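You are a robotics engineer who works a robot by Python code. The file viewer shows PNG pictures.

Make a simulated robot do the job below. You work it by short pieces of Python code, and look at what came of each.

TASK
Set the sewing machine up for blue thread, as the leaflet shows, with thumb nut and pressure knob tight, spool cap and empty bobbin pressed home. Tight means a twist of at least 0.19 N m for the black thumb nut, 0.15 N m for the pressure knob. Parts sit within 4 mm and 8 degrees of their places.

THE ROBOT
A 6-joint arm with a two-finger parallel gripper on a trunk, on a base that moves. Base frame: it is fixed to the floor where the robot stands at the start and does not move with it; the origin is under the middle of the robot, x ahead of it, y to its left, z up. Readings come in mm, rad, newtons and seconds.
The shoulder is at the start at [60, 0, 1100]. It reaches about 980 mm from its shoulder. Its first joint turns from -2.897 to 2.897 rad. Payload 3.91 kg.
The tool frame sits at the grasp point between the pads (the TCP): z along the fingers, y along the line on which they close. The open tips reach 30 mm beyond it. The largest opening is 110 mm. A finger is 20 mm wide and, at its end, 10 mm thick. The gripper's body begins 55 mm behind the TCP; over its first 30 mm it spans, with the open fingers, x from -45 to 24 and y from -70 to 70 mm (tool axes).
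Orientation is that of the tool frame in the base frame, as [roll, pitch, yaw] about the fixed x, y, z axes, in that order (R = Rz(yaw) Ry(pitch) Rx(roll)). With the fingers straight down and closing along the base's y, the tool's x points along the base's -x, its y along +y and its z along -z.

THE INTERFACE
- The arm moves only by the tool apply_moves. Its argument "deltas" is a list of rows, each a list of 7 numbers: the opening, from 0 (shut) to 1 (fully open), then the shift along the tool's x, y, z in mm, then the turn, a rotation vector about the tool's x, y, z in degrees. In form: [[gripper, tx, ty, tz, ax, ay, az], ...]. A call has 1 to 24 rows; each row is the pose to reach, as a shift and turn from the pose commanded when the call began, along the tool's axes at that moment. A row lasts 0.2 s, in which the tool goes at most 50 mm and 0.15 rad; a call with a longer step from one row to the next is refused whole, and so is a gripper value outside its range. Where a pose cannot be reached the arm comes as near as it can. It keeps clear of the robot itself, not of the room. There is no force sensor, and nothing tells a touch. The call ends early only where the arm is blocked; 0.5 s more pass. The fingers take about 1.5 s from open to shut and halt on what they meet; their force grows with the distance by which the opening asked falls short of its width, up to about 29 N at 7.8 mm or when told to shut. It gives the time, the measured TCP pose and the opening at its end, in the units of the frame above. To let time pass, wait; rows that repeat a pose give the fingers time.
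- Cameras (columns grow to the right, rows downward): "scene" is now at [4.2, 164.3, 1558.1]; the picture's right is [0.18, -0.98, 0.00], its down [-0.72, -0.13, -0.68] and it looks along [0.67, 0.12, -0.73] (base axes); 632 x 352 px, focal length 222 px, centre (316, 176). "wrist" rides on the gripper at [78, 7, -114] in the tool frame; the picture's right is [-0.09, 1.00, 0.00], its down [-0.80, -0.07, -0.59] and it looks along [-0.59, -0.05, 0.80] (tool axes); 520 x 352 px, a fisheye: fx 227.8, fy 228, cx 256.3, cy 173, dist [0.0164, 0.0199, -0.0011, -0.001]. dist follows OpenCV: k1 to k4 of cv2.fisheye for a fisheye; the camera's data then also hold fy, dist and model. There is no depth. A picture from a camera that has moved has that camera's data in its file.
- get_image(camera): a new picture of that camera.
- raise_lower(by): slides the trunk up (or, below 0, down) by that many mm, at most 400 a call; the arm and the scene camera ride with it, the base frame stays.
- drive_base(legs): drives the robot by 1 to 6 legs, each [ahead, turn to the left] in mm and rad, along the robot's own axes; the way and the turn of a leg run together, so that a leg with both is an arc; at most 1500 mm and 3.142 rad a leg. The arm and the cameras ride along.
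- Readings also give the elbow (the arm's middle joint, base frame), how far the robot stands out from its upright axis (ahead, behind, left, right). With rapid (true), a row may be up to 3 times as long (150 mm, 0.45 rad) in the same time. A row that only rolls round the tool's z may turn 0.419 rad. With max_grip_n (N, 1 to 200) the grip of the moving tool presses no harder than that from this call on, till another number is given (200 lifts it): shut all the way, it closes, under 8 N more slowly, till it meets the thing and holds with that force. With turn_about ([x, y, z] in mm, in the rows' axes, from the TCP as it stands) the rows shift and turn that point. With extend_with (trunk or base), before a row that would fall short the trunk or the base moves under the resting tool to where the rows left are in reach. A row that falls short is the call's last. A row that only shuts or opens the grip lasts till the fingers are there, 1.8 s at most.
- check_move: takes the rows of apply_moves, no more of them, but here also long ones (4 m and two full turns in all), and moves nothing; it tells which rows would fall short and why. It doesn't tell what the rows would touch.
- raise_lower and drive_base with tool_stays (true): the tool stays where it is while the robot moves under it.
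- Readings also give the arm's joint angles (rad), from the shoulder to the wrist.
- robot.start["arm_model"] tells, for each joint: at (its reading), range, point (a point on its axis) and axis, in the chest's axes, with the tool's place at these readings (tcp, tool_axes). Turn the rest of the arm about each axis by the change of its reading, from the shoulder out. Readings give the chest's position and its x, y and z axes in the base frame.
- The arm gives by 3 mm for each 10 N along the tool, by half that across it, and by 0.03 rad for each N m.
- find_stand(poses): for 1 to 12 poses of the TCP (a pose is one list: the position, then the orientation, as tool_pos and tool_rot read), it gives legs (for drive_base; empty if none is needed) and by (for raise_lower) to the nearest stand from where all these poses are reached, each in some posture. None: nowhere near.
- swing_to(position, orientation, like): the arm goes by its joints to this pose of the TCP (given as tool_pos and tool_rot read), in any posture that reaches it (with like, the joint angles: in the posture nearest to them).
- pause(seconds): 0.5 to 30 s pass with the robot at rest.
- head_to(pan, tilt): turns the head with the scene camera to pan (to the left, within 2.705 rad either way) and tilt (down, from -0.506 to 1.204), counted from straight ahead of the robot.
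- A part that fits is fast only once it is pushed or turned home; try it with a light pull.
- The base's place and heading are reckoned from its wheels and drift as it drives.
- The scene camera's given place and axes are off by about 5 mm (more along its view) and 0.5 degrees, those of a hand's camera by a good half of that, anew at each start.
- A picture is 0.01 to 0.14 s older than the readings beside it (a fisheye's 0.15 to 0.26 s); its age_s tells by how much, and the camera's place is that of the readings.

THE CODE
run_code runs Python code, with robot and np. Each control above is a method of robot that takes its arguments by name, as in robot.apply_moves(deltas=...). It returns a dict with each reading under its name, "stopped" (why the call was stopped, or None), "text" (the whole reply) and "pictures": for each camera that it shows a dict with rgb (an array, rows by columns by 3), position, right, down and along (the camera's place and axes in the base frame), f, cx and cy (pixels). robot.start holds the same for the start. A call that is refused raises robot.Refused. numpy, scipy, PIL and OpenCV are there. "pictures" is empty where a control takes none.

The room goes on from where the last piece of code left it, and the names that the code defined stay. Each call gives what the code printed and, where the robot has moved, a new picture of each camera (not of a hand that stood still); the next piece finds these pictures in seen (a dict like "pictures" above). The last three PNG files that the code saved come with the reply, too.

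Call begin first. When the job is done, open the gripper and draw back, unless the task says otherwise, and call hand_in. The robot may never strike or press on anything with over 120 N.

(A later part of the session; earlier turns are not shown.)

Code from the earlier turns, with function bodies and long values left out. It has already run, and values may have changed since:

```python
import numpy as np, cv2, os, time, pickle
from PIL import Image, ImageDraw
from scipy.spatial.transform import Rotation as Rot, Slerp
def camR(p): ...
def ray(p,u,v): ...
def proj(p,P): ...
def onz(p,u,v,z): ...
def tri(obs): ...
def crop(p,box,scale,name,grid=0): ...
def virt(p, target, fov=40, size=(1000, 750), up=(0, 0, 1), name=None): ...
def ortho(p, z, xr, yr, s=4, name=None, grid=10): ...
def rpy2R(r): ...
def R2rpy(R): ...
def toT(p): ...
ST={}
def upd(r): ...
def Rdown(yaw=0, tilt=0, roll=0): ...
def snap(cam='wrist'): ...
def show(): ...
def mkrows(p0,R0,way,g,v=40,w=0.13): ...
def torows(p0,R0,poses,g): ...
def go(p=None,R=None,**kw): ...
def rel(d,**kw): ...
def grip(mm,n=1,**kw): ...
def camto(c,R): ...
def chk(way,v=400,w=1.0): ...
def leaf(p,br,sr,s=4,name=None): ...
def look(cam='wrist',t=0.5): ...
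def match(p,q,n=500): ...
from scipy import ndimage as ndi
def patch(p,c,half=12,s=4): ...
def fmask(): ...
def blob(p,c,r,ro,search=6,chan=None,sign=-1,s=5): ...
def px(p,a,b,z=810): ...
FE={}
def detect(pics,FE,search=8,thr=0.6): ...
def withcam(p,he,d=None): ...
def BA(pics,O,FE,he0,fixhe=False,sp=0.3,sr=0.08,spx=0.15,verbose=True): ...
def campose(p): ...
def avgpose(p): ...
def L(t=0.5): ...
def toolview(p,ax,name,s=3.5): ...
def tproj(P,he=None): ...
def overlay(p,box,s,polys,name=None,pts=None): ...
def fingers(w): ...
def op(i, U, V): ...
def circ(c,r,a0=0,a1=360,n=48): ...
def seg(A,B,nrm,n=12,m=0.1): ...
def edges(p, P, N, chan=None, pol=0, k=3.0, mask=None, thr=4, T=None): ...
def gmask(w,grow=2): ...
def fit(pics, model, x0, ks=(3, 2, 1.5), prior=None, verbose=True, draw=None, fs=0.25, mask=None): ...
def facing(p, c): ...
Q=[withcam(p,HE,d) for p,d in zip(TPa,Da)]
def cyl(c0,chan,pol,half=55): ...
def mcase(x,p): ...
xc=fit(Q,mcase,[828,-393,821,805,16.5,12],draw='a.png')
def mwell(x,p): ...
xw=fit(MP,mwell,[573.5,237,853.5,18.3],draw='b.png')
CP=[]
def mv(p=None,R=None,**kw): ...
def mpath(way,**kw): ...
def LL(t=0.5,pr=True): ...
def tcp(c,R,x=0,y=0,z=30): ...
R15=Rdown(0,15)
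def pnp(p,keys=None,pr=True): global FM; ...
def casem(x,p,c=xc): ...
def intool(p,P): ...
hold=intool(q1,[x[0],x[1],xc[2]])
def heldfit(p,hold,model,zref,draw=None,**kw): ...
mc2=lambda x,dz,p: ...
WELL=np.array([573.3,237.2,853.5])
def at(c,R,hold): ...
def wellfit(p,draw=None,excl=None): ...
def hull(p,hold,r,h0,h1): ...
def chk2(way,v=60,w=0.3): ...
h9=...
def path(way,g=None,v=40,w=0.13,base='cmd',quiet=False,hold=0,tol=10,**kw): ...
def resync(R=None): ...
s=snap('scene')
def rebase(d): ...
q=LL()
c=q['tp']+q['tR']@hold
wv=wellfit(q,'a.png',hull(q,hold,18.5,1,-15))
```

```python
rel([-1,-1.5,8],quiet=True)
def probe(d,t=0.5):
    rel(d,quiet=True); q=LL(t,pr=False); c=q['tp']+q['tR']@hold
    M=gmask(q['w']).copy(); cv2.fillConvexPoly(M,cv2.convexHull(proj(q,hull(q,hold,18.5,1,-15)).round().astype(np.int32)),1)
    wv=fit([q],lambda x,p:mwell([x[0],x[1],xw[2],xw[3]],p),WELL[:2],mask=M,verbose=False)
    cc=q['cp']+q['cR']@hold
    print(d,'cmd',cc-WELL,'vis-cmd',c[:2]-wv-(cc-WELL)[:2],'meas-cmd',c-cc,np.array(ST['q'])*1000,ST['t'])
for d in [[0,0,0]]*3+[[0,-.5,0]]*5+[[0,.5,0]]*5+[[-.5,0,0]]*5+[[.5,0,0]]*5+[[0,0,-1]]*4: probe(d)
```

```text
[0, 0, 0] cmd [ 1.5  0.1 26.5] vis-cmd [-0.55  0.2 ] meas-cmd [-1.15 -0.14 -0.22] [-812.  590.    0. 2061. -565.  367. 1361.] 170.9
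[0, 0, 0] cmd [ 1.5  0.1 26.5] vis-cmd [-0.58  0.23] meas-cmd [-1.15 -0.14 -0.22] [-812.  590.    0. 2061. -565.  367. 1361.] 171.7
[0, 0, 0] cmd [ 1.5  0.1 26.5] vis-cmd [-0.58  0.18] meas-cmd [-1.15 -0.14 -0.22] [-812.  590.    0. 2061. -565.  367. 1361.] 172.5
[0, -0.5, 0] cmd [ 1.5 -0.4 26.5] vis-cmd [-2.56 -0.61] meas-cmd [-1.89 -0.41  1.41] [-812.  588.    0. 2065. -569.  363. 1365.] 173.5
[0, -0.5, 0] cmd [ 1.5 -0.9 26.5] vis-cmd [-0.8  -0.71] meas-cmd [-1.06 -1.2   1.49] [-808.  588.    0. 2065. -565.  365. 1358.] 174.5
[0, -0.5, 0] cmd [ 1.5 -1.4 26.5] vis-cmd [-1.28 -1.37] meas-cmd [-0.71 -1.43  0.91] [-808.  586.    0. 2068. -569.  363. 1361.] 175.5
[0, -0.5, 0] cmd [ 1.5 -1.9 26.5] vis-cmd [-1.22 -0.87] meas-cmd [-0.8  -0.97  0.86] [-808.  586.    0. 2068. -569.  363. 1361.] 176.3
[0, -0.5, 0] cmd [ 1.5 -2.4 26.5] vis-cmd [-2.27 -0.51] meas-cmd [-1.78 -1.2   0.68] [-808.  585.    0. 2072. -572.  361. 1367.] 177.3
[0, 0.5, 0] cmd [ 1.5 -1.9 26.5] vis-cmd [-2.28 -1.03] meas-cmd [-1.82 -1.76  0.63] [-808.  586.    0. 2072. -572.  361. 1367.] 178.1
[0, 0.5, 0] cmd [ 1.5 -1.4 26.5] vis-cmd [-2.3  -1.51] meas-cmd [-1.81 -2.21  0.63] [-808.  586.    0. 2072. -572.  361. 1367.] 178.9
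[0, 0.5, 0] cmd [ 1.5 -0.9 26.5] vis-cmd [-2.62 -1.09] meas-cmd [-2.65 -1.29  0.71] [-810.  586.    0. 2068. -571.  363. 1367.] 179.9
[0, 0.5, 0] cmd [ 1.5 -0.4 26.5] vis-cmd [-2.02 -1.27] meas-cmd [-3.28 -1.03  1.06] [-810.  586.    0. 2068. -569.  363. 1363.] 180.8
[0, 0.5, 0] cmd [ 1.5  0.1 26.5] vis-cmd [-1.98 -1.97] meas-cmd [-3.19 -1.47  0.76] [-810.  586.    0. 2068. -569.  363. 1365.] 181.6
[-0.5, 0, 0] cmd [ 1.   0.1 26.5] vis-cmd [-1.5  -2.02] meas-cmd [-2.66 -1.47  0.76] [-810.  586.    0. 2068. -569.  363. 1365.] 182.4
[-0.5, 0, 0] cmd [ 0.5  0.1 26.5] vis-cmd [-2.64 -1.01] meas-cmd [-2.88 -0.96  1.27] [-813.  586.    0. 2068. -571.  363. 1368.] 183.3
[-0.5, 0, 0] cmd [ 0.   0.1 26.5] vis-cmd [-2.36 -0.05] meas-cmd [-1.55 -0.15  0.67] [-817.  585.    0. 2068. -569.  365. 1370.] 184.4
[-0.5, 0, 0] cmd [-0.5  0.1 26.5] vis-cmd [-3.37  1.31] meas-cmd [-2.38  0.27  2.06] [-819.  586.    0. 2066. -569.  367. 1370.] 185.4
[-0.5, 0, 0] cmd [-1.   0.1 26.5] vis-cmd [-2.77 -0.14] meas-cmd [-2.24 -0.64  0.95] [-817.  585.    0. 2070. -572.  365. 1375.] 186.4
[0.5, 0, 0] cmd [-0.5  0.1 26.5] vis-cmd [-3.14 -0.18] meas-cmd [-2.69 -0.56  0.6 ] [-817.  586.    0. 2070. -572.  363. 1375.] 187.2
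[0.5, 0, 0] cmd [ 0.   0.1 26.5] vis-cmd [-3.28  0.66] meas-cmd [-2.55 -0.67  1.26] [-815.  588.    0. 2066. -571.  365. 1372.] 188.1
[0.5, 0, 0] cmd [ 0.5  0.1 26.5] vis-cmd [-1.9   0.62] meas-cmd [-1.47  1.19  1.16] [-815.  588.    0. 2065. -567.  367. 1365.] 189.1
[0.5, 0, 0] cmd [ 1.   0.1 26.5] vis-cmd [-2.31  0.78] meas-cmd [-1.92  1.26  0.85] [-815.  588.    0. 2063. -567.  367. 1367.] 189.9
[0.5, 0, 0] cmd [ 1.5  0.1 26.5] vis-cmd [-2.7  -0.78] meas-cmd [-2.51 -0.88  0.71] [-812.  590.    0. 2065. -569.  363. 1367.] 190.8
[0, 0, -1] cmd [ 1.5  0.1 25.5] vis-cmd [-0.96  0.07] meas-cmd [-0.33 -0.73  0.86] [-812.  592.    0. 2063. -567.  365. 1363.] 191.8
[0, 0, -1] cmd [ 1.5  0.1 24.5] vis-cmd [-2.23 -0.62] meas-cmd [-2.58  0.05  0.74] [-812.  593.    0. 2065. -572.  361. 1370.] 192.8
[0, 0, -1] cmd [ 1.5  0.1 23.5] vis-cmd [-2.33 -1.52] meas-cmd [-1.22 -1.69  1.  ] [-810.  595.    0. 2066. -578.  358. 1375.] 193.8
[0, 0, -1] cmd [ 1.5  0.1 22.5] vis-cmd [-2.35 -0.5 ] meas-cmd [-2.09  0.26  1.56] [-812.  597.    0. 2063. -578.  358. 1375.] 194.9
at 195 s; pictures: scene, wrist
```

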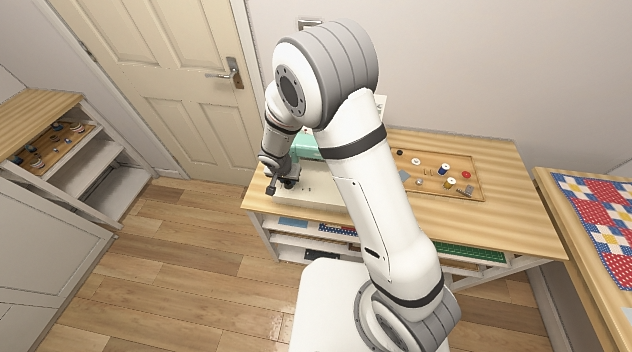

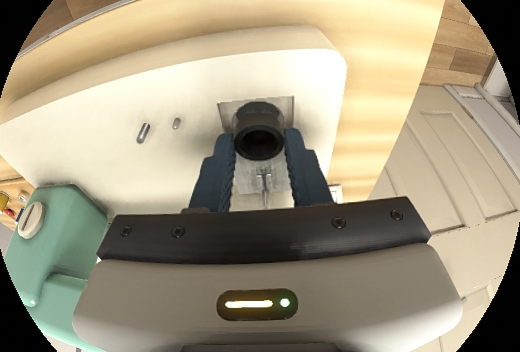

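```python
rebase([-2.0,-0.6,0.9])
def casechk():
    q=LL(); c=q['tp']+q['tR']@hold; wv=wellfit(q,'a.png',hull(q,hold,18.5,1,-15)); print('case',c,'case-well',c[:2]-wv); return q
mv(at([573.3,237.2,871],R15,hold),R15,v=4); q=casechk()
mv(at([573.3,237.2,866],R15,hold),R15,v=2); q=casechk(); heldfit(q,hold,mc2,xc[2])
crop(q,(180,80,340,200),7,'b.png')
```

```text
#102 cmd [569.73 237.48 894.4 ] tip [577.96 238.74 865.29] meas-cmd [ 0.52  1.21 -0.12] [ 0.13  0.11 -0.09] w 33.5 q [-0.593, 0.351, 1.393]
fit [573.31 237.42] n 30 mad 0.224
case [573.77 238.45 870.87] case-well [0.46 1.04]
#103 cmd [569.73 237.48 889.4 ] tip [577.47 237.97 860.7 ] meas-cmd [0.02 0.43 0.29] [ 0.14  0.1  -0.13] w 33.5 q [-0.613, 0.34, 1.412]
fit [584.04 228.92] n 2 mad 0.0
case [573.28 237.68 866.29] case-well [-10.76   8.75]
fit [573.52 237.73] n 48 mad 0.114
   in tool [ 2.38 -0.24 23.59]
at 197 s; pictures: scene, wrist, a.png, b.png
```

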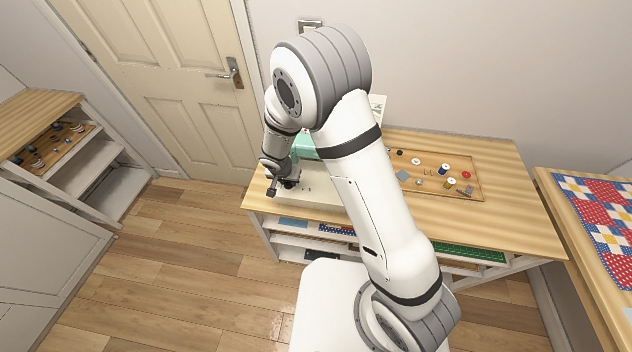

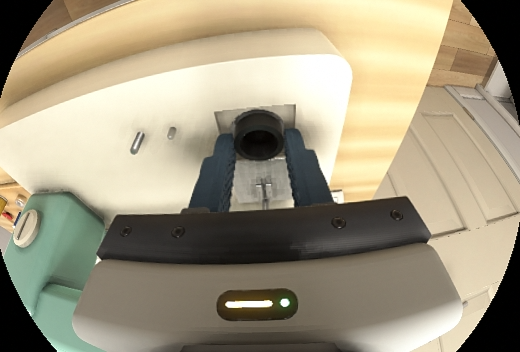

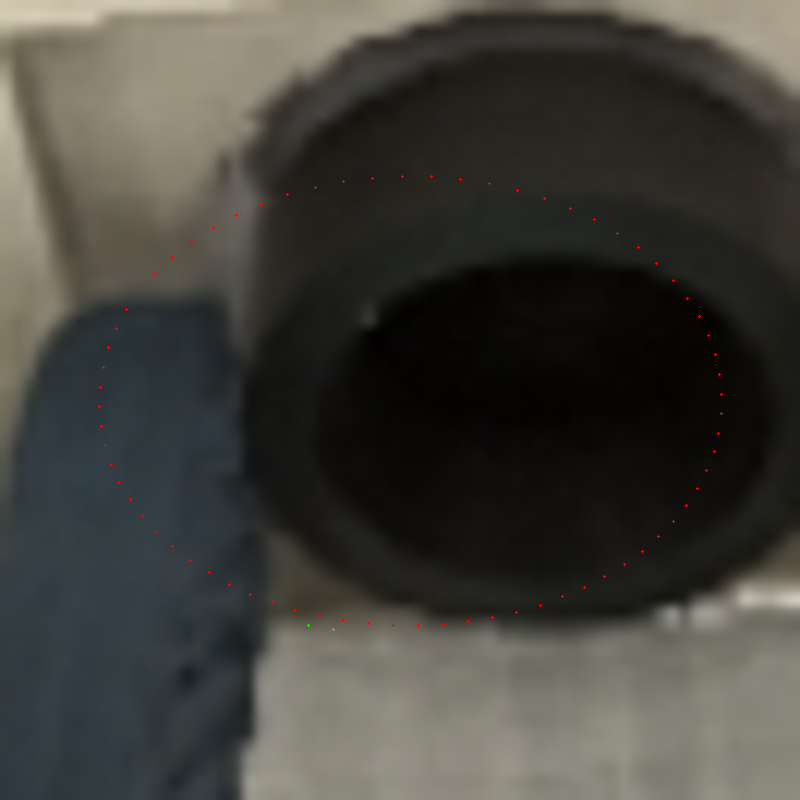

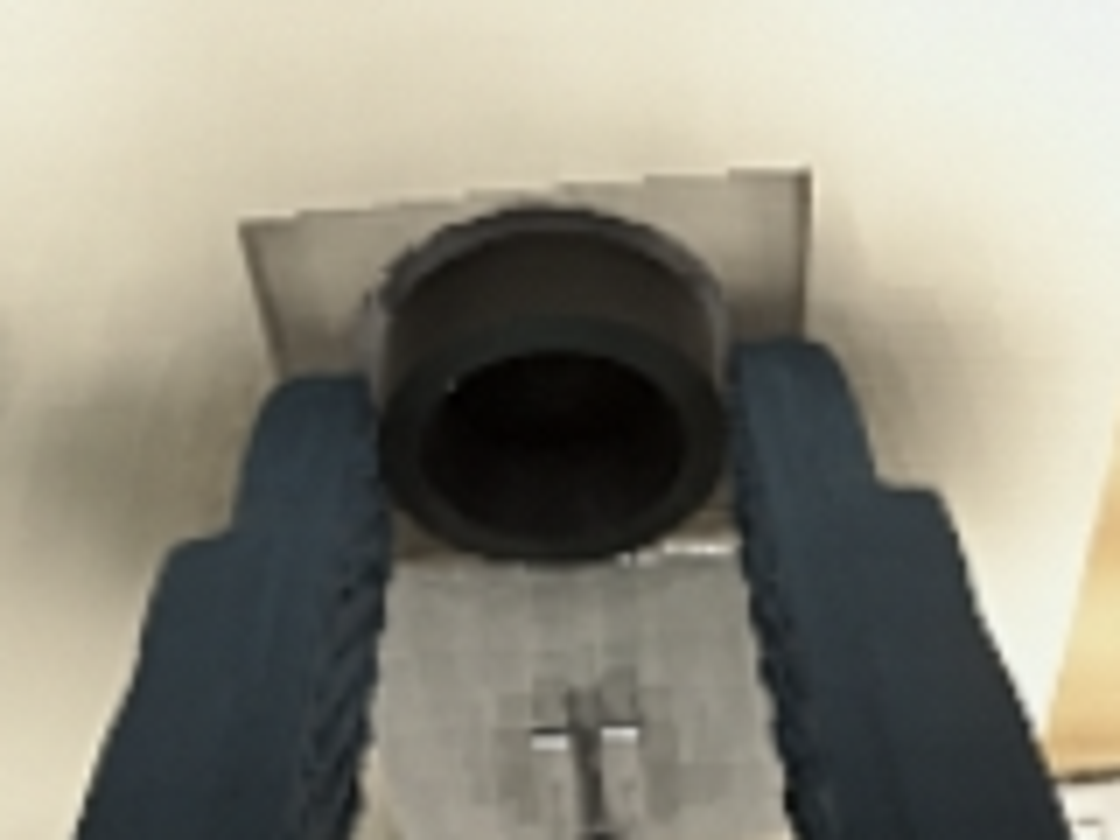

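```python
grip(39,n=2); q=LL(); crop(q,(180,80,340,200),5,'a.png')
rel([-5,0,25],v=10,quiet=True); grip(60); q=LL(); crop(q,(180,50,340,170),7,'b.png')
def mcw(x,p): 
    f=facing(p,WELL); return [(*circ([x[0],x[1],x[2]],xc[5],f-120,f+120,30),None,1)]
ortho(q,853,(545,605),(205,270),12,'c.png',10)
```

```text
grip 39 -> 39.6 None
#104 cmd [569.73 237.48 889.4 ] tip [577.48 237.92 860.65] meas-cmd [0.03 0.43 0.24] [ 0.06  0.11 -0.15] w 39.6 q [-0.613, 0.34, 1.412]
grip 60 -> 60.7 None
#105 cmd [564.73 237.48 914.4 ] tip [571.58 237.09 884.97] meas-cmd [-0.85 -0.42 -0.44] [ 0.07  0.12 -0.09] w 60.7 q [-0.546, 0.38, 1.349]
at 201 s; pictures: scene, wrist, a.png, b.png, c.png
```

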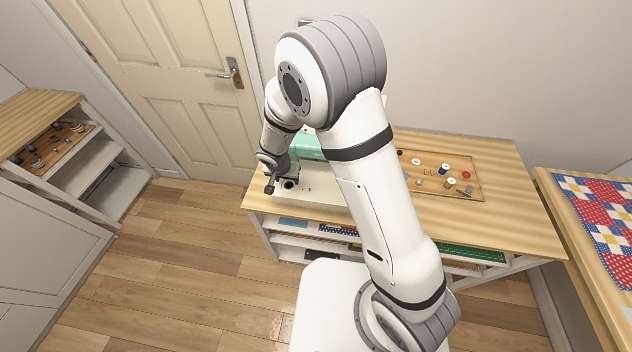

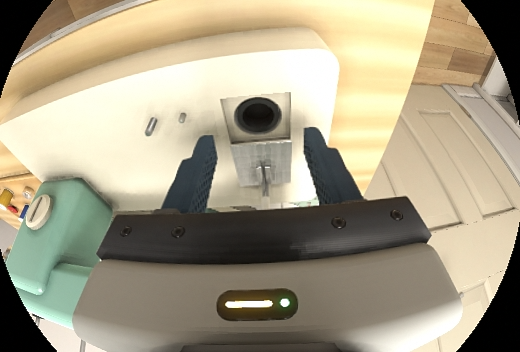

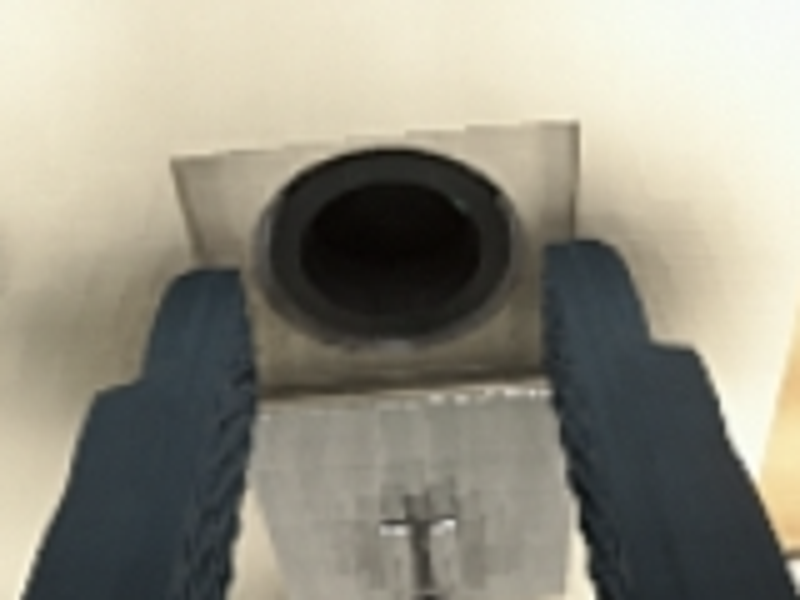

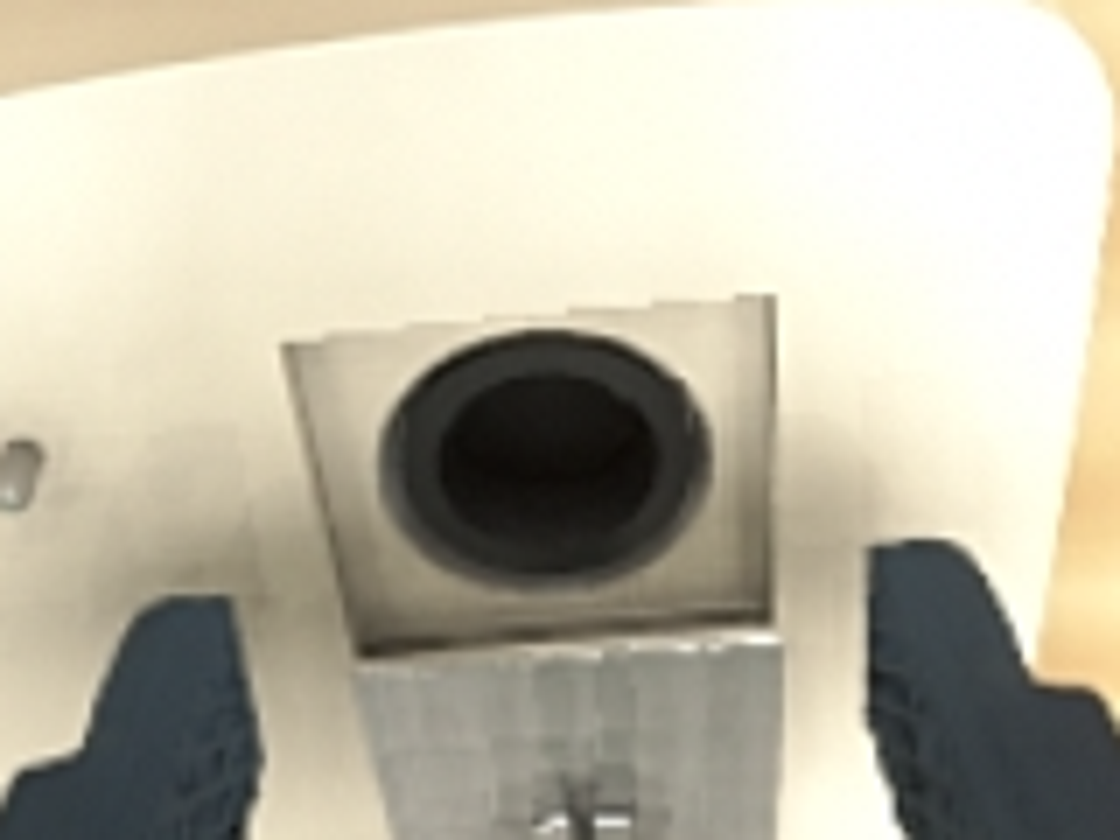

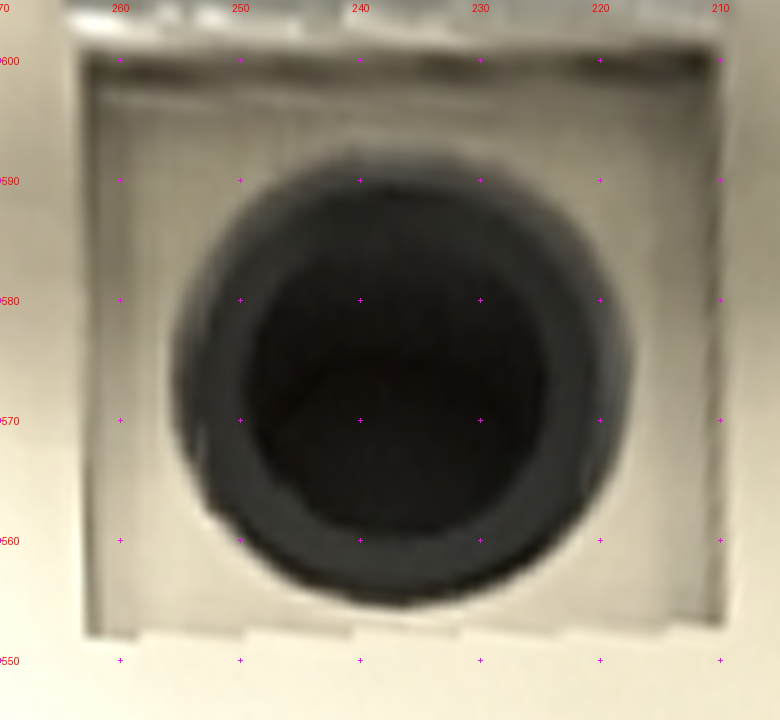

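```python
KP=[q]
for p,R in [([530,215,925],Rdown(-60,0)),([530,215,925],Rdown(0,0)),([525,225,925],Rdown(55,0))]:
    mv(p,R); KP.append(LL())
def mboth(x,p):
    f=facing(p,WELL)
    return [(*circ([x[0],x[1],x[2]],xc[5],f-130,f+130,36),None,1)]
for p in KP:
    w_=fit([p],lambda x,p:mwell([x[0],x[1],xw[2],xw[3]],p),WELL[:2],verbose=False)
    p['position']=p['position']+np.r_[WELL[:2]-w_,0]; p['tp']=p['tp']+np.r_[WELL[:2]-w_,0]; print(w_)
xk=fit(KP,mboth,[573,237.5,852.5],draw='a.png')
R0=Rdown(0,0)
mpath([([530,225,1140],R0),([640,100,1160],R0),([760,-200,1160],R0),([840,-190,950],R0),(tcp([860,-150,850],R0),R0)],v=40)
grip(34); q=pnp(LL())
```

```text
#106 cmd [530. 215. 925.] tip [529.65 215.36 895.9 ] meas-cmd [-0.23  0.19  0.9 ] [0.32 0.23 0.36] w 60.7 q [0.014, 0.539, 1.815]
#107 cmd [530. 215. 925.] tip [530.08 214.81 895.36] meas-cmd [ 0.27 -0.19  0.36] [-0.    0.38 -0.01] w 60.7 q [0.009, 0.548, 0.778]
#108 cmd [525. 225. 925.] tip [524.68 223.88 895.94] meas-cmd [-0.25 -1.17  0.94] [0.08 0.13 0.23] w 60.7 q [0.003, 0.546, -0.155]
[573.05 236.66]
[573.16 237.66]
[573.7  237.16]
[573.47 236.67]
fit [573.07 237.6  852.84] n 126 mad 0.138
grip 34 -> 36.2 None
#109 cmd [ 860. -150.  880.] tip [ 858.37 -151.22  850.49] meas-cmd [-1.43 -1.26  0.49] [ 0.08  0.38 -0.16] w 36.2 q [0.002, 0.859, -0.066]
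   pnp ['bs', 'cap', 'bb', 'eb', 'nut'] [ 0.97  1.69  0.21 -0.04  0.01 -0.01] res 1.6 tip [ 859.34 -149.55  850.71] true-cmd [-0.46  0.43  0.71]
at 218 s; pictures: scene, wrist, a.png
```

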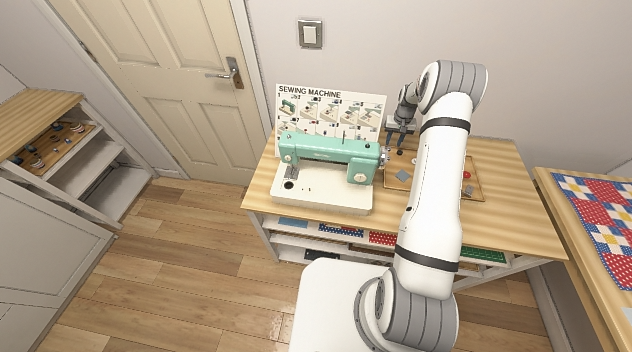

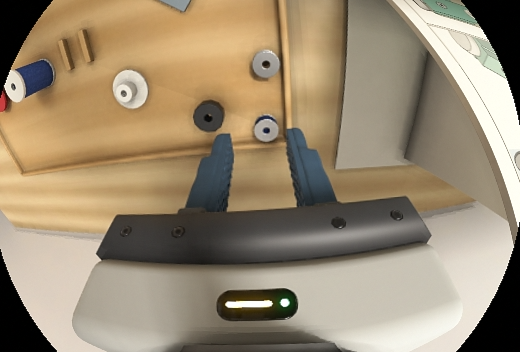

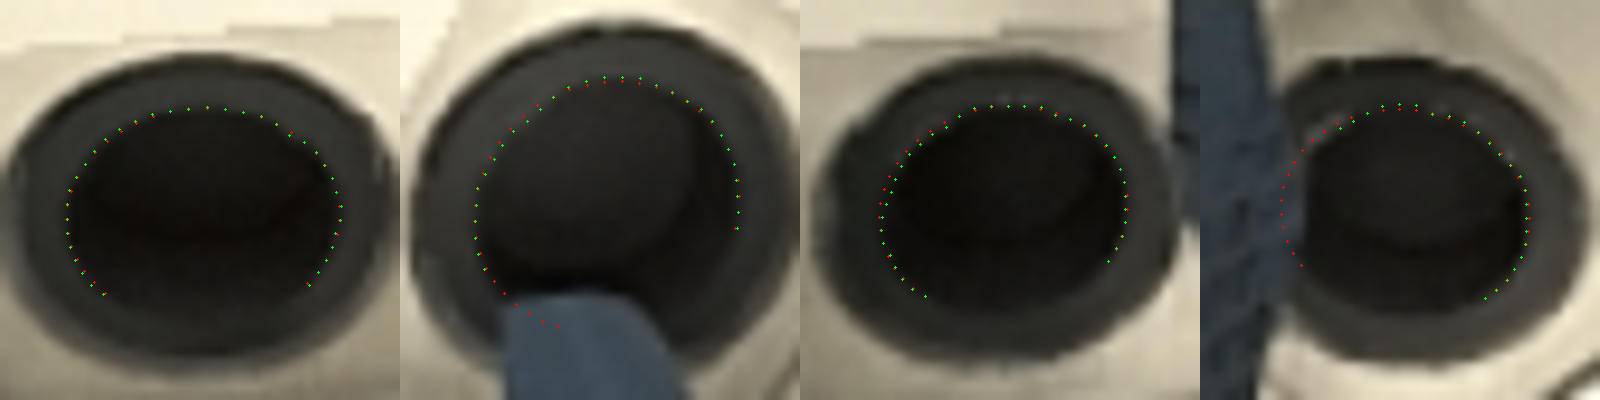

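```python
print('stand corner',onz(q,336,168,801),onz(q,352,0,801),onz(q,408,163,801))
CQ=[pnp(dict(p,cp=p['tp'])) for p in CP]+[q]
def mbob(c,pol=0):
    def m(x,p):
        f=facing(p,c); return [(*circ([x[0],x[1],x[2]],x[4],n=36),(-0.5,0,1),0),(*circ([x[0],x[1],x[3]],x[4],f-50,f+50,12),(-0.5,0,1),-1)]
    return m
xb=fit(CQ,mbob(FE['bb']),[*FE['bb'],805.5,10.3],ks=(1.5,1.2),draw='a.png')
xe=fit(CQ,mbob(FE['eb']),[*FE['eb'],805.5,10.3],ks=(1.5,1.2))
import matplotlib; matplotlib.use('Agg'); import matplotlib.pyplot as plt
fig,ax=plt.subplots(2,1,figsize=(12,10))
bs=np.arange(-145,-110,0.1)
for p in CQ+[Q[4],Q[6],Q[1]]:
    P=np.array([[[a,b,812] for b in bs] for a in np.arange(832,848,1.)]); m=proj(p,P); g=ndi.map_coordinates(p['rgb'].mean(2),[m[...,1],m[...,0]],order=3).mean(0)
    d=p['position']-[840,-125,812]; ax[0].plot(bs,g/g[:30].mean(),label='slope %.2f'%(d[1]/d[2]))
as_=np.arange(865,900,0.1)
for p in CQ+[Q[0],Q[7],Q[1]]:
    P=np.array([[[a,b,812] for a in as_] for b in np.arange(-230,-215,1.)]); m=proj(p,P); g=ndi.map_coordinates(p['rgb'].mean(2),[m[...,1],m[...,0]],order=3).mean(0)
    d=p['position']-[883,-220,812]; ax[1].plot(as_,g/g[:30].mean(),label='slope %.2f'%(d[0]/d[2]))
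for a in ax: a.legend(); a.grid()
fig.savefig('b.png')
```

```text
stand corner [923.14 -72.52 801.  ] [761.61 -67.56 801.  ] [923.69  19.57 801.  ]
   pnp ['cap', 'bb', 'eb', 'nut'] [-0.01  1.36  0.24  0.01  0.01  0.03] res 1.9 tip [ 832.57 -198.69  861.05] true-cmd [-0.01  1.36  0.24]
   pnp ['bb', 'eb', 'nut'] [-0.7  -0.29 -0.16 -0.03  0.    0.02] res 1.2 tip [ 827.7  -175.83  852.58] true-cmd [-0.7  -0.29 -0.16]
   pnp ['cap', 'bb', 'eb', 'nut'] [-0.32  0.42 -0.01 -0.01  0.    0.02] res 0.8 tip [ 845.72 -172.88  851.17] true-cmd [-0.32  0.42 -0.01]
   pnp ['bs', 'cap', 'eb', 'nut'] [-0.59 -0.04  0.03 -0.   -0.01 -0.06] res 1.9 tip [ 856.55 -190.33  855.33] true-cmd [-0.59 -0.04  0.03]
fit [ 866.91 -143.91  816.28  805.23   10.47] n 206 mad 0.12
fit [ 811.47 -140.13  816.08  805.83   10.38] n 238 mad 0.18
Traceback (most recent call last):
  File "code39", line 10, in <module>
    import matplotlib; matplotlib.use('Agg'); import matplotlib.pyplot as plt
    ^^^^^^^^^^^^^^^^^
ModuleNotFoundError: No module named 'matplotlib'
at 218 s; pictures: a.png
```

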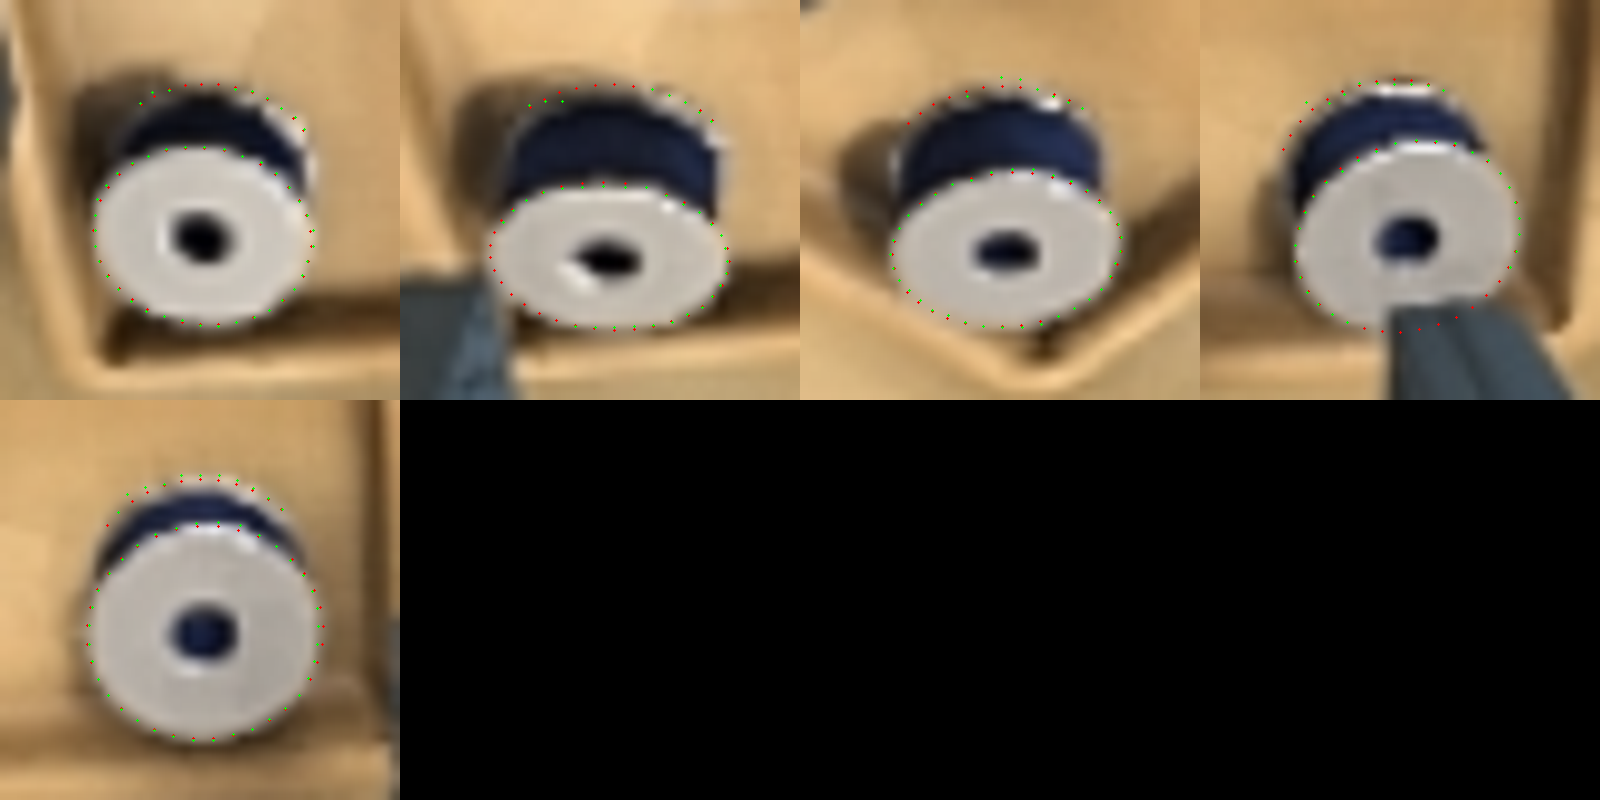

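```python
rows=[]
bs=np.arange(-145,-110,0.025)
I=Image.new('RGB',(1400,900),'white'); d=ImageDraw.Draw(I)
lst=sorted(CQ+[Q[1],Q[0],Q[2]],key=lambda p:(p['position'][1]+125)/(p['position'][2]-812))
for k,p in enumerate(lst):
    P=np.array([[[a,b,812] for b in bs] for a in np.arange(832,848,1.)]); m=proj(p,P)
    g=np.stack([ndi.map_coordinates(p['rgb'][...,c].astype(float),[m[...,1],m[...,0]],order=3).mean(0) for c in range(3)],-1)
    I.paste(Image.fromarray(np.tile(np.clip(g,0,255).astype(np.uint8)[None],(100,1,1))),(0,20+k*105))
    v=p['position']-[840,-125,812]; d.text((5,25+k*105),'slope %.2f'%(v[1]/v[2]),fill='blue')
    gg=g.mean(1); d.line([(i,20+k*105+100-(x-gg.min())/(np.ptp(gg))*95) for i,x in enumerate(gg)],fill='green')
for b in range(-145,-110,1): d.line([((b+145)*40,10),((b+145)*40,900 if b%5==0 else 20)],fill='red'); d.text(((b+145)*40+2,0),str(b),fill='red')
I.save('b.png')
```

```text
at 218 s; pictures: b.png
```

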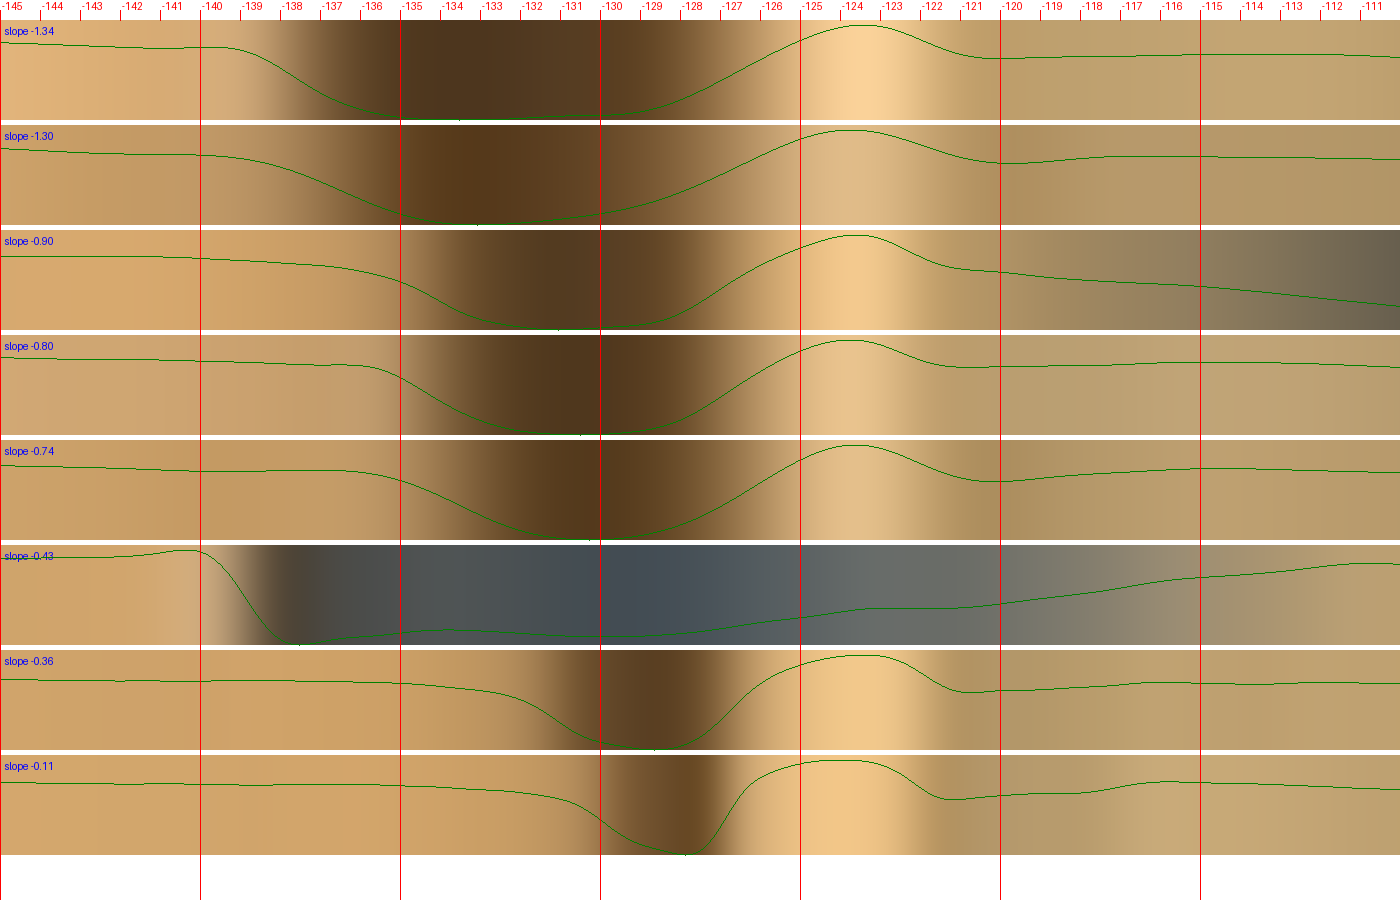

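```python
ST['cR']=Rot.from_rotvec([0.08,0.3,-0.1],degrees=True).as_matrix()@ST['cR']
rebase([-0.5,0.2,0.6])
grip(28)
def tipof(q): return q['tp']+q['tR']@[0,0,30]
mv(tcp([866.5,-144,825],R0),R0,v=10); q=pnp(LL())
mv(tcp([866.5,-144,817],R0),R0,v=4); q=pnp(LL())
mv(tcp([866.5,-144,814.3],R0),R0,v=2); q=pnp(LL())
overlay(q,np.array([200,90,320,180]),9,fingers(q['w']),'a.png')
```

```text
grip 28 -> 28.4 None
#110 cmd [ 866.5 -144.   855. ] tip [ 865.62 -143.63  822.32] meas-cmd [-0.86  0.26 -2.68] [0.21 0.03 0.32] w 28.4 q [0.005, 0.829, -0.066]
   pnp ['cap', 'bb', 'eb', 'nut'] [ 0.75  0.53 -0.19 -0.    0.    0.03] res 1.0 tip [ 866.37 -143.1   822.14] true-cmd [-0.11  0.79 -2.86]
#111 cmd [ 866.5 -144.   847. ] tip [ 866.76 -144.25  814.44] meas-cmd [ 0.26 -0.31 -2.56] [ 0.12 -0.01  0.33] w 28.4 q [0.005, 0.819, -0.066]
   pnp ['cap', 'bb', 'eb', 'nut'] [ 0.27  1.06 -0.6   0.04 -0.02  0.01] res 1.0 tip [ 867.04 -143.16  813.85] true-cmd [ 0.53  0.75 -3.15]
#112 cmd [ 866.5 -144.   844.3] tip [ 867.54 -143.46  814.01] meas-cmd [ 1.06  0.41 -0.29] [0.25 0.04 0.42] w 28.4 q [0.007, 0.819, -0.068]
   pnp ['cap', 'bb', 'eb', 'nut'] [-0.39  0.35 -1.33  0.04 -0.02 -0.02] res 1.1 tip [ 867.15 -143.09  812.68] true-cmd [ 0.67  0.76 -1.62]
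at 223 s; pictures: scene, wrist, a.png
```

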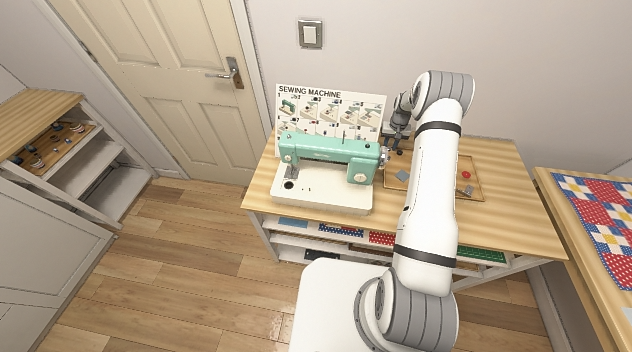

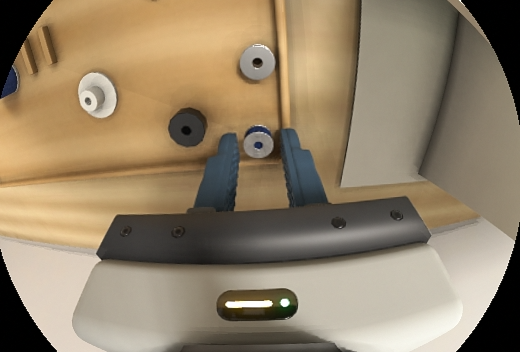

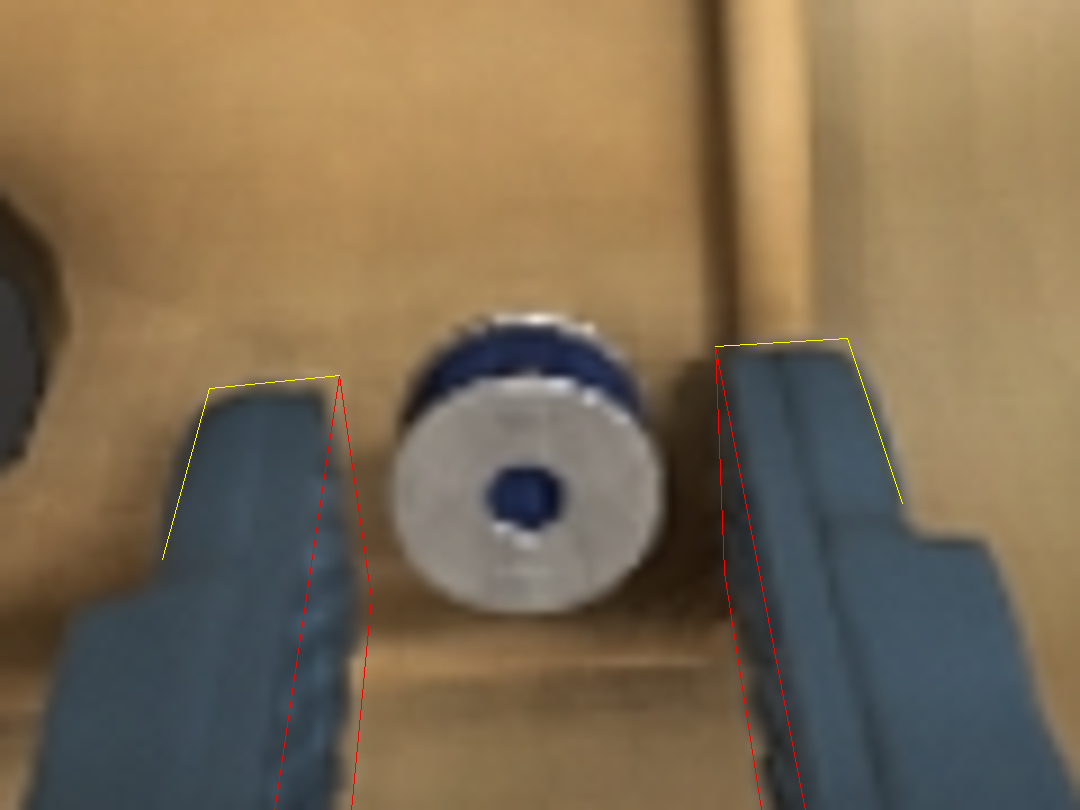

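```python
rel([0,-0.5,1.5],quiet=True); q=pnp(LL())
grip(0,max_grip_n=10); q=pnp(LL(),['cap','eb','nut','bs'])
xx=fit([q],lambda x,p:mbob(FE['bb'])([x[0],x[1],*xb[2:]],p),xb[:2],ks=(2,1.2),draw='a.png'); hold=intool(q,[*xx,xb[2]]); print(hold)
```

```text
#113 cmd [ 866.5 -144.5  845.8] tip [ 867.62 -143.38  813.15] meas-cmd [ 1.15  1.04 -2.65] [0.16 0.05 0.41] w 28.4 q [0.005, 0.819, -0.066]
   pnp ['cap', 'bb', 'eb', 'nut'] [-0.26  0.32 -0.13  0.05 -0.02 -0.03] res 0.9 tip [ 867.37 -143.04  813.02] true-cmd [ 0.89  1.35 -2.78]
grip 0 -> 19.5 None
#114 cmd [ 866.5 -144.5  845.8] tip [ 867.52 -143.55  813.58] meas-cmd [ 1.06  0.88 -2.22] [0.15 0.07 0.41] w 19.5 q [0.003, 0.82, -0.066]
   pnp ['cap', 'eb', 'nut'] [-0.27  0.3  -0.14  0.03 -0.01 -0.05] res 0.9 tip [ 867.25 -143.23  813.44] true-cmd [ 0.79  1.17 -2.36]
fit [ 867.39 -143.49] n 30 mad 0.129
[-0.13 -0.25 27.16]
at 226 s; pictures: scene, wrist, a.png
```

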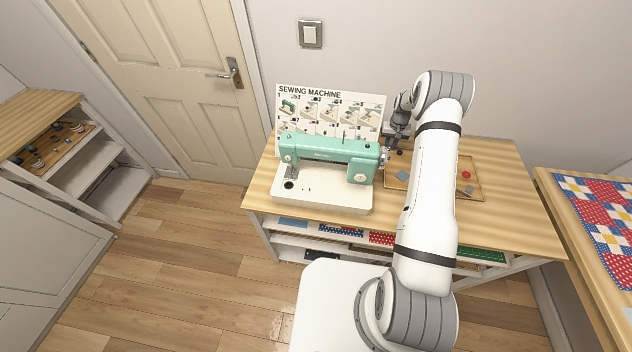

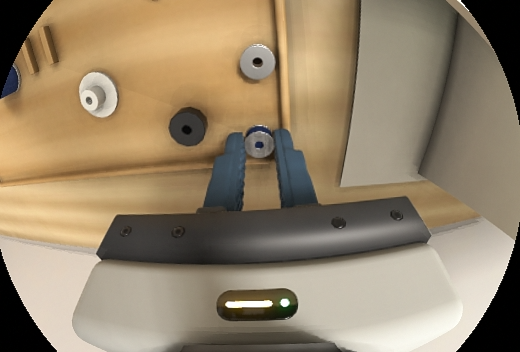

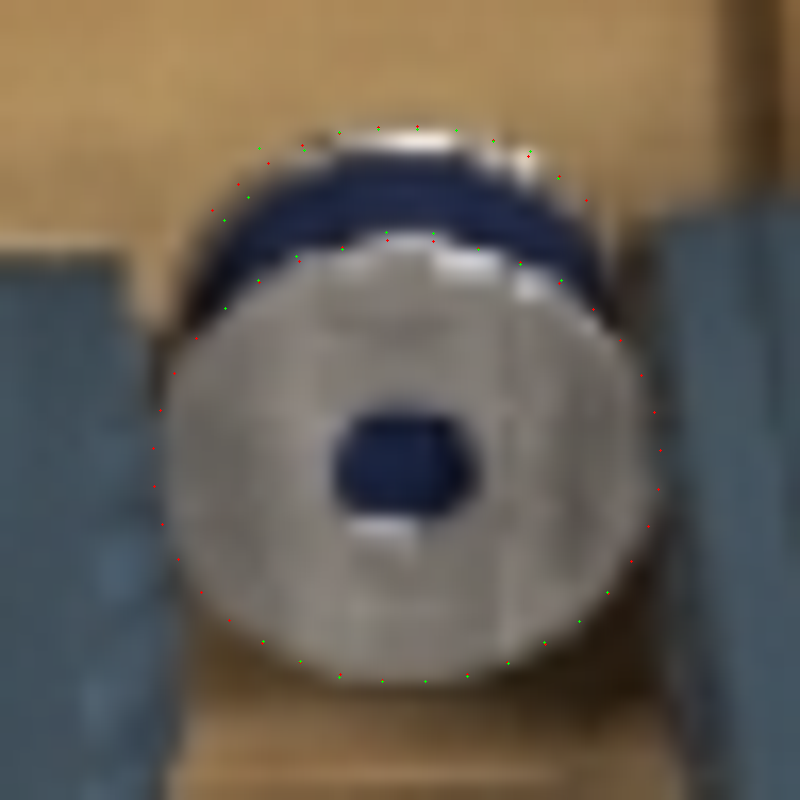

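```python
rebase([0.8,1.1,-1.5])
mb2=lambda x,dz,p: mbob([x[0],x[1],0])([x[0],x[1],xb[2]+dz,xb[3]+dz,xb[4]],p)
rel([-1,-1,8],v=3,quiet=True); q=LL(); h=heldfit(q,hold,mb2,xb[2],'a.png',ks=(2,1.2))
assert np.linalg.norm(h-hold)<1 and q['w']>18
TRAYK=['bs','ys','felt','cap','eb','nut','g1','g2']
mpath([(at([864,-147,840],R0,hold),R0),(at([795,-195,840],R0,hold),R0),(at([795,-195,823],R0,hold),R0)],v=12); q=pnp(LL()); heldfit(q,hold,mb2,xb[2],'b.png',ks=(2,1.2))
print(q['tp']+q['tR']@hold)
```

```text
#115 cmd [ 866.3 -144.4  852.3] tip [ 866.33 -144.76  820.17] meas-cmd [ 0.05 -0.44 -2.13] [0.14 0.04 0.38] w 19.5 q [0.003, 0.829, -0.068]
fit [ 866.42 -145.02] n 30 mad 0.168
   in tool [-0.09 -0.25 27.16]
#116 cmd [ 794.87 -194.75  850.16] tip [ 794.98 -197.36  820.23] meas-cmd [ 0.13 -2.68  0.07] [0.14 0.03 0.35] w 19.5 q [0.005, 0.665, -0.164]
   pnp ['bs', 'cap', 'eb'] [-0.25  1.02 -0.86 -0.03  0.02 -0.  ] res 1.9 tip [ 794.72 -196.35  819.37] true-cmd [-0.12 -1.66 -0.78]
fit [ 794.86 -196.65] n 30 mad 0.147
   in tool [-0.13 -0.3  27.16]
[ 794.86 -196.61  822.22]
at 231 s; pictures: scene, wrist, a.png, b.png
```

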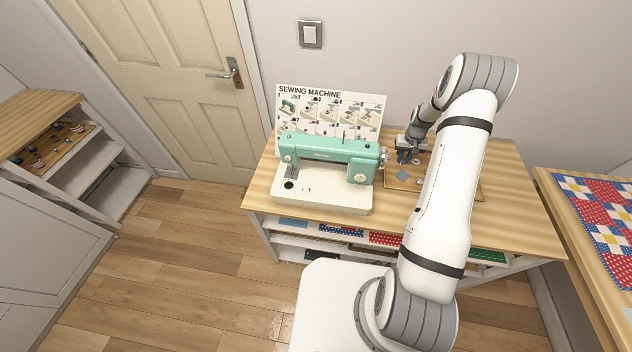

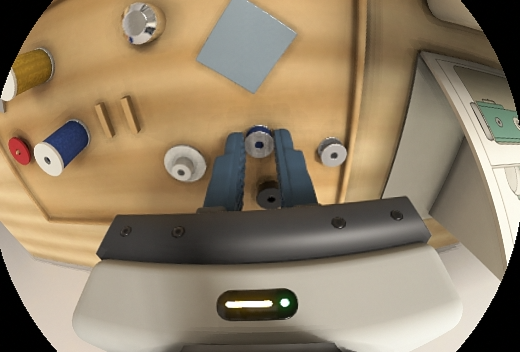

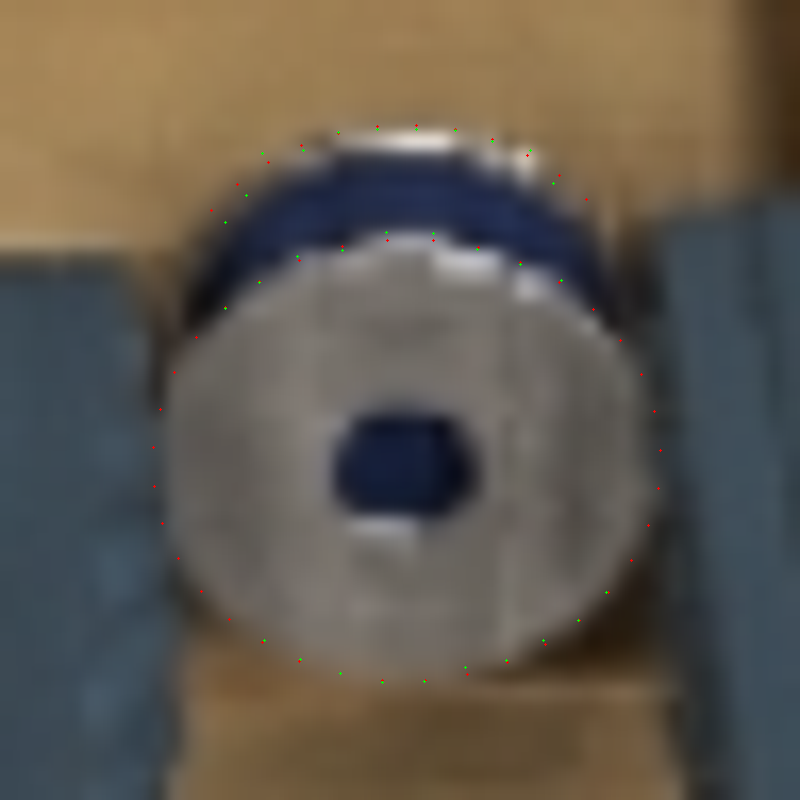

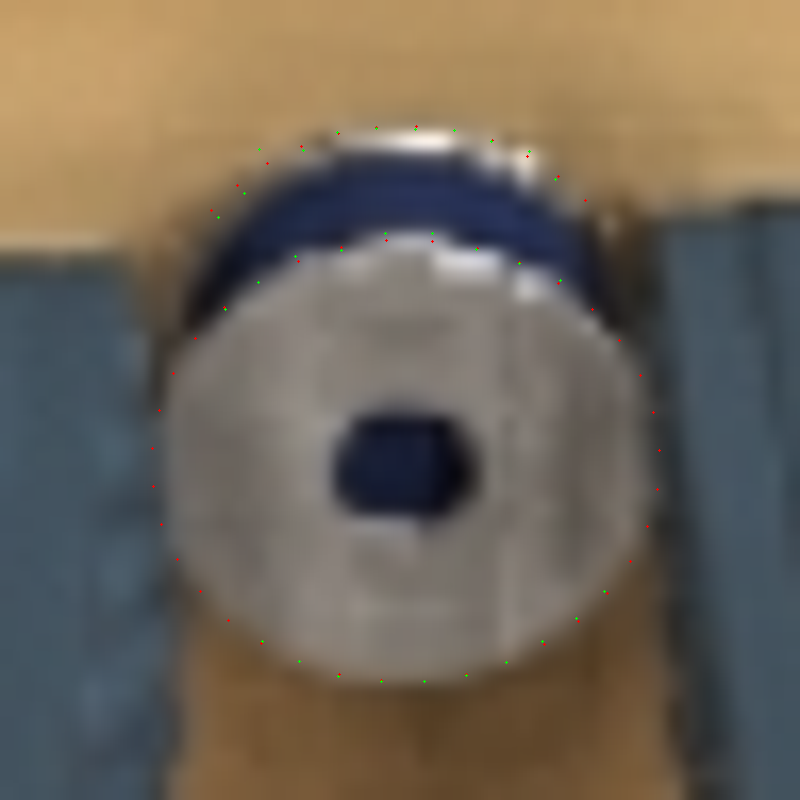

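```python
rel([0,0,-5.8],v=2,quiet=True); q=pnp(LL()); c=q['tp']+q['tR']@hold; print(c)
grip(32); rel([0,0,10],v=5,quiet=True)
bc=np.array([c[0],c[1],816.3])
mv(tcp(bc+[0,0,8],R15,4),R15,v=10,w=0.08); q=pnp(LL())
xx=fit([q],lambda x,p:mbob(bc)([x[0],x[1],*xb[2:]],p),bc[:2],ks=(3,2,1.2),draw='a.png'); bc[:2]=xx
rebase(q['tp']-q['cp'])
mv(tcp(bc+[0,0,-4],R15,4),R15,v=4); q=pnp(LL()); print(intool(q,bc))
```

```text
#117 cmd [ 794.87 -194.75  844.36] tip [ 794.91 -195.26  814.64] meas-cmd [ 0.05 -0.61  0.28] [0.2  0.02 0.37] w 19.5 q [0.005, 0.656, -0.162]
   pnp ['bs', 'cap', 'eb'] [-0.29  0.31 -1.13 -0.05  0.03  0.01] res 1.6 tip [ 794.61 -194.97  813.51] true-cmd [-0.23 -0.3  -0.85]
[ 794.74 -195.23  816.35]
grip 32 -> 31.6 None
#118 cmd [ 790.84 -195.23  854.31] tip [ 798.87 -196.26  823.95] meas-cmd [ 0.25 -1.11 -1.39] [ 0.08 -0.02  0.29] w 31.6 q [0.166, 0.281, -0.328]
   pnp ['bs', 'cap', 'eb', 'nut'] [ 0.17  0.32  0.09 -0.01  0.03 -0.03] res 1.3 tip [ 799.03 -195.95  824.03] true-cmd [ 0.42 -0.79 -1.31]
fit [ 795.02 -195.31] n 46 mad 0.109
#119 cmd [ 791.12 -195.31  842.31] tip [ 798.36 -194.75  815.26] meas-cmd [-0.54  0.48  1.92] [ 0.1  -0.03  0.27] w 31.6 q [0.175, 0.264, -0.333]
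   pnp ['cap', 'eb', 'nut'] [-0.18  0.46 -1.37  0.02 -0.02 -0.01] res 1.6 tip [ 798.19 -194.27  813.9 ] true-cmd [-0.72  0.94  0.56]
[ 2.44 -1.02 26.85]
at 237 s; pictures: scene, wrist, a.png
```

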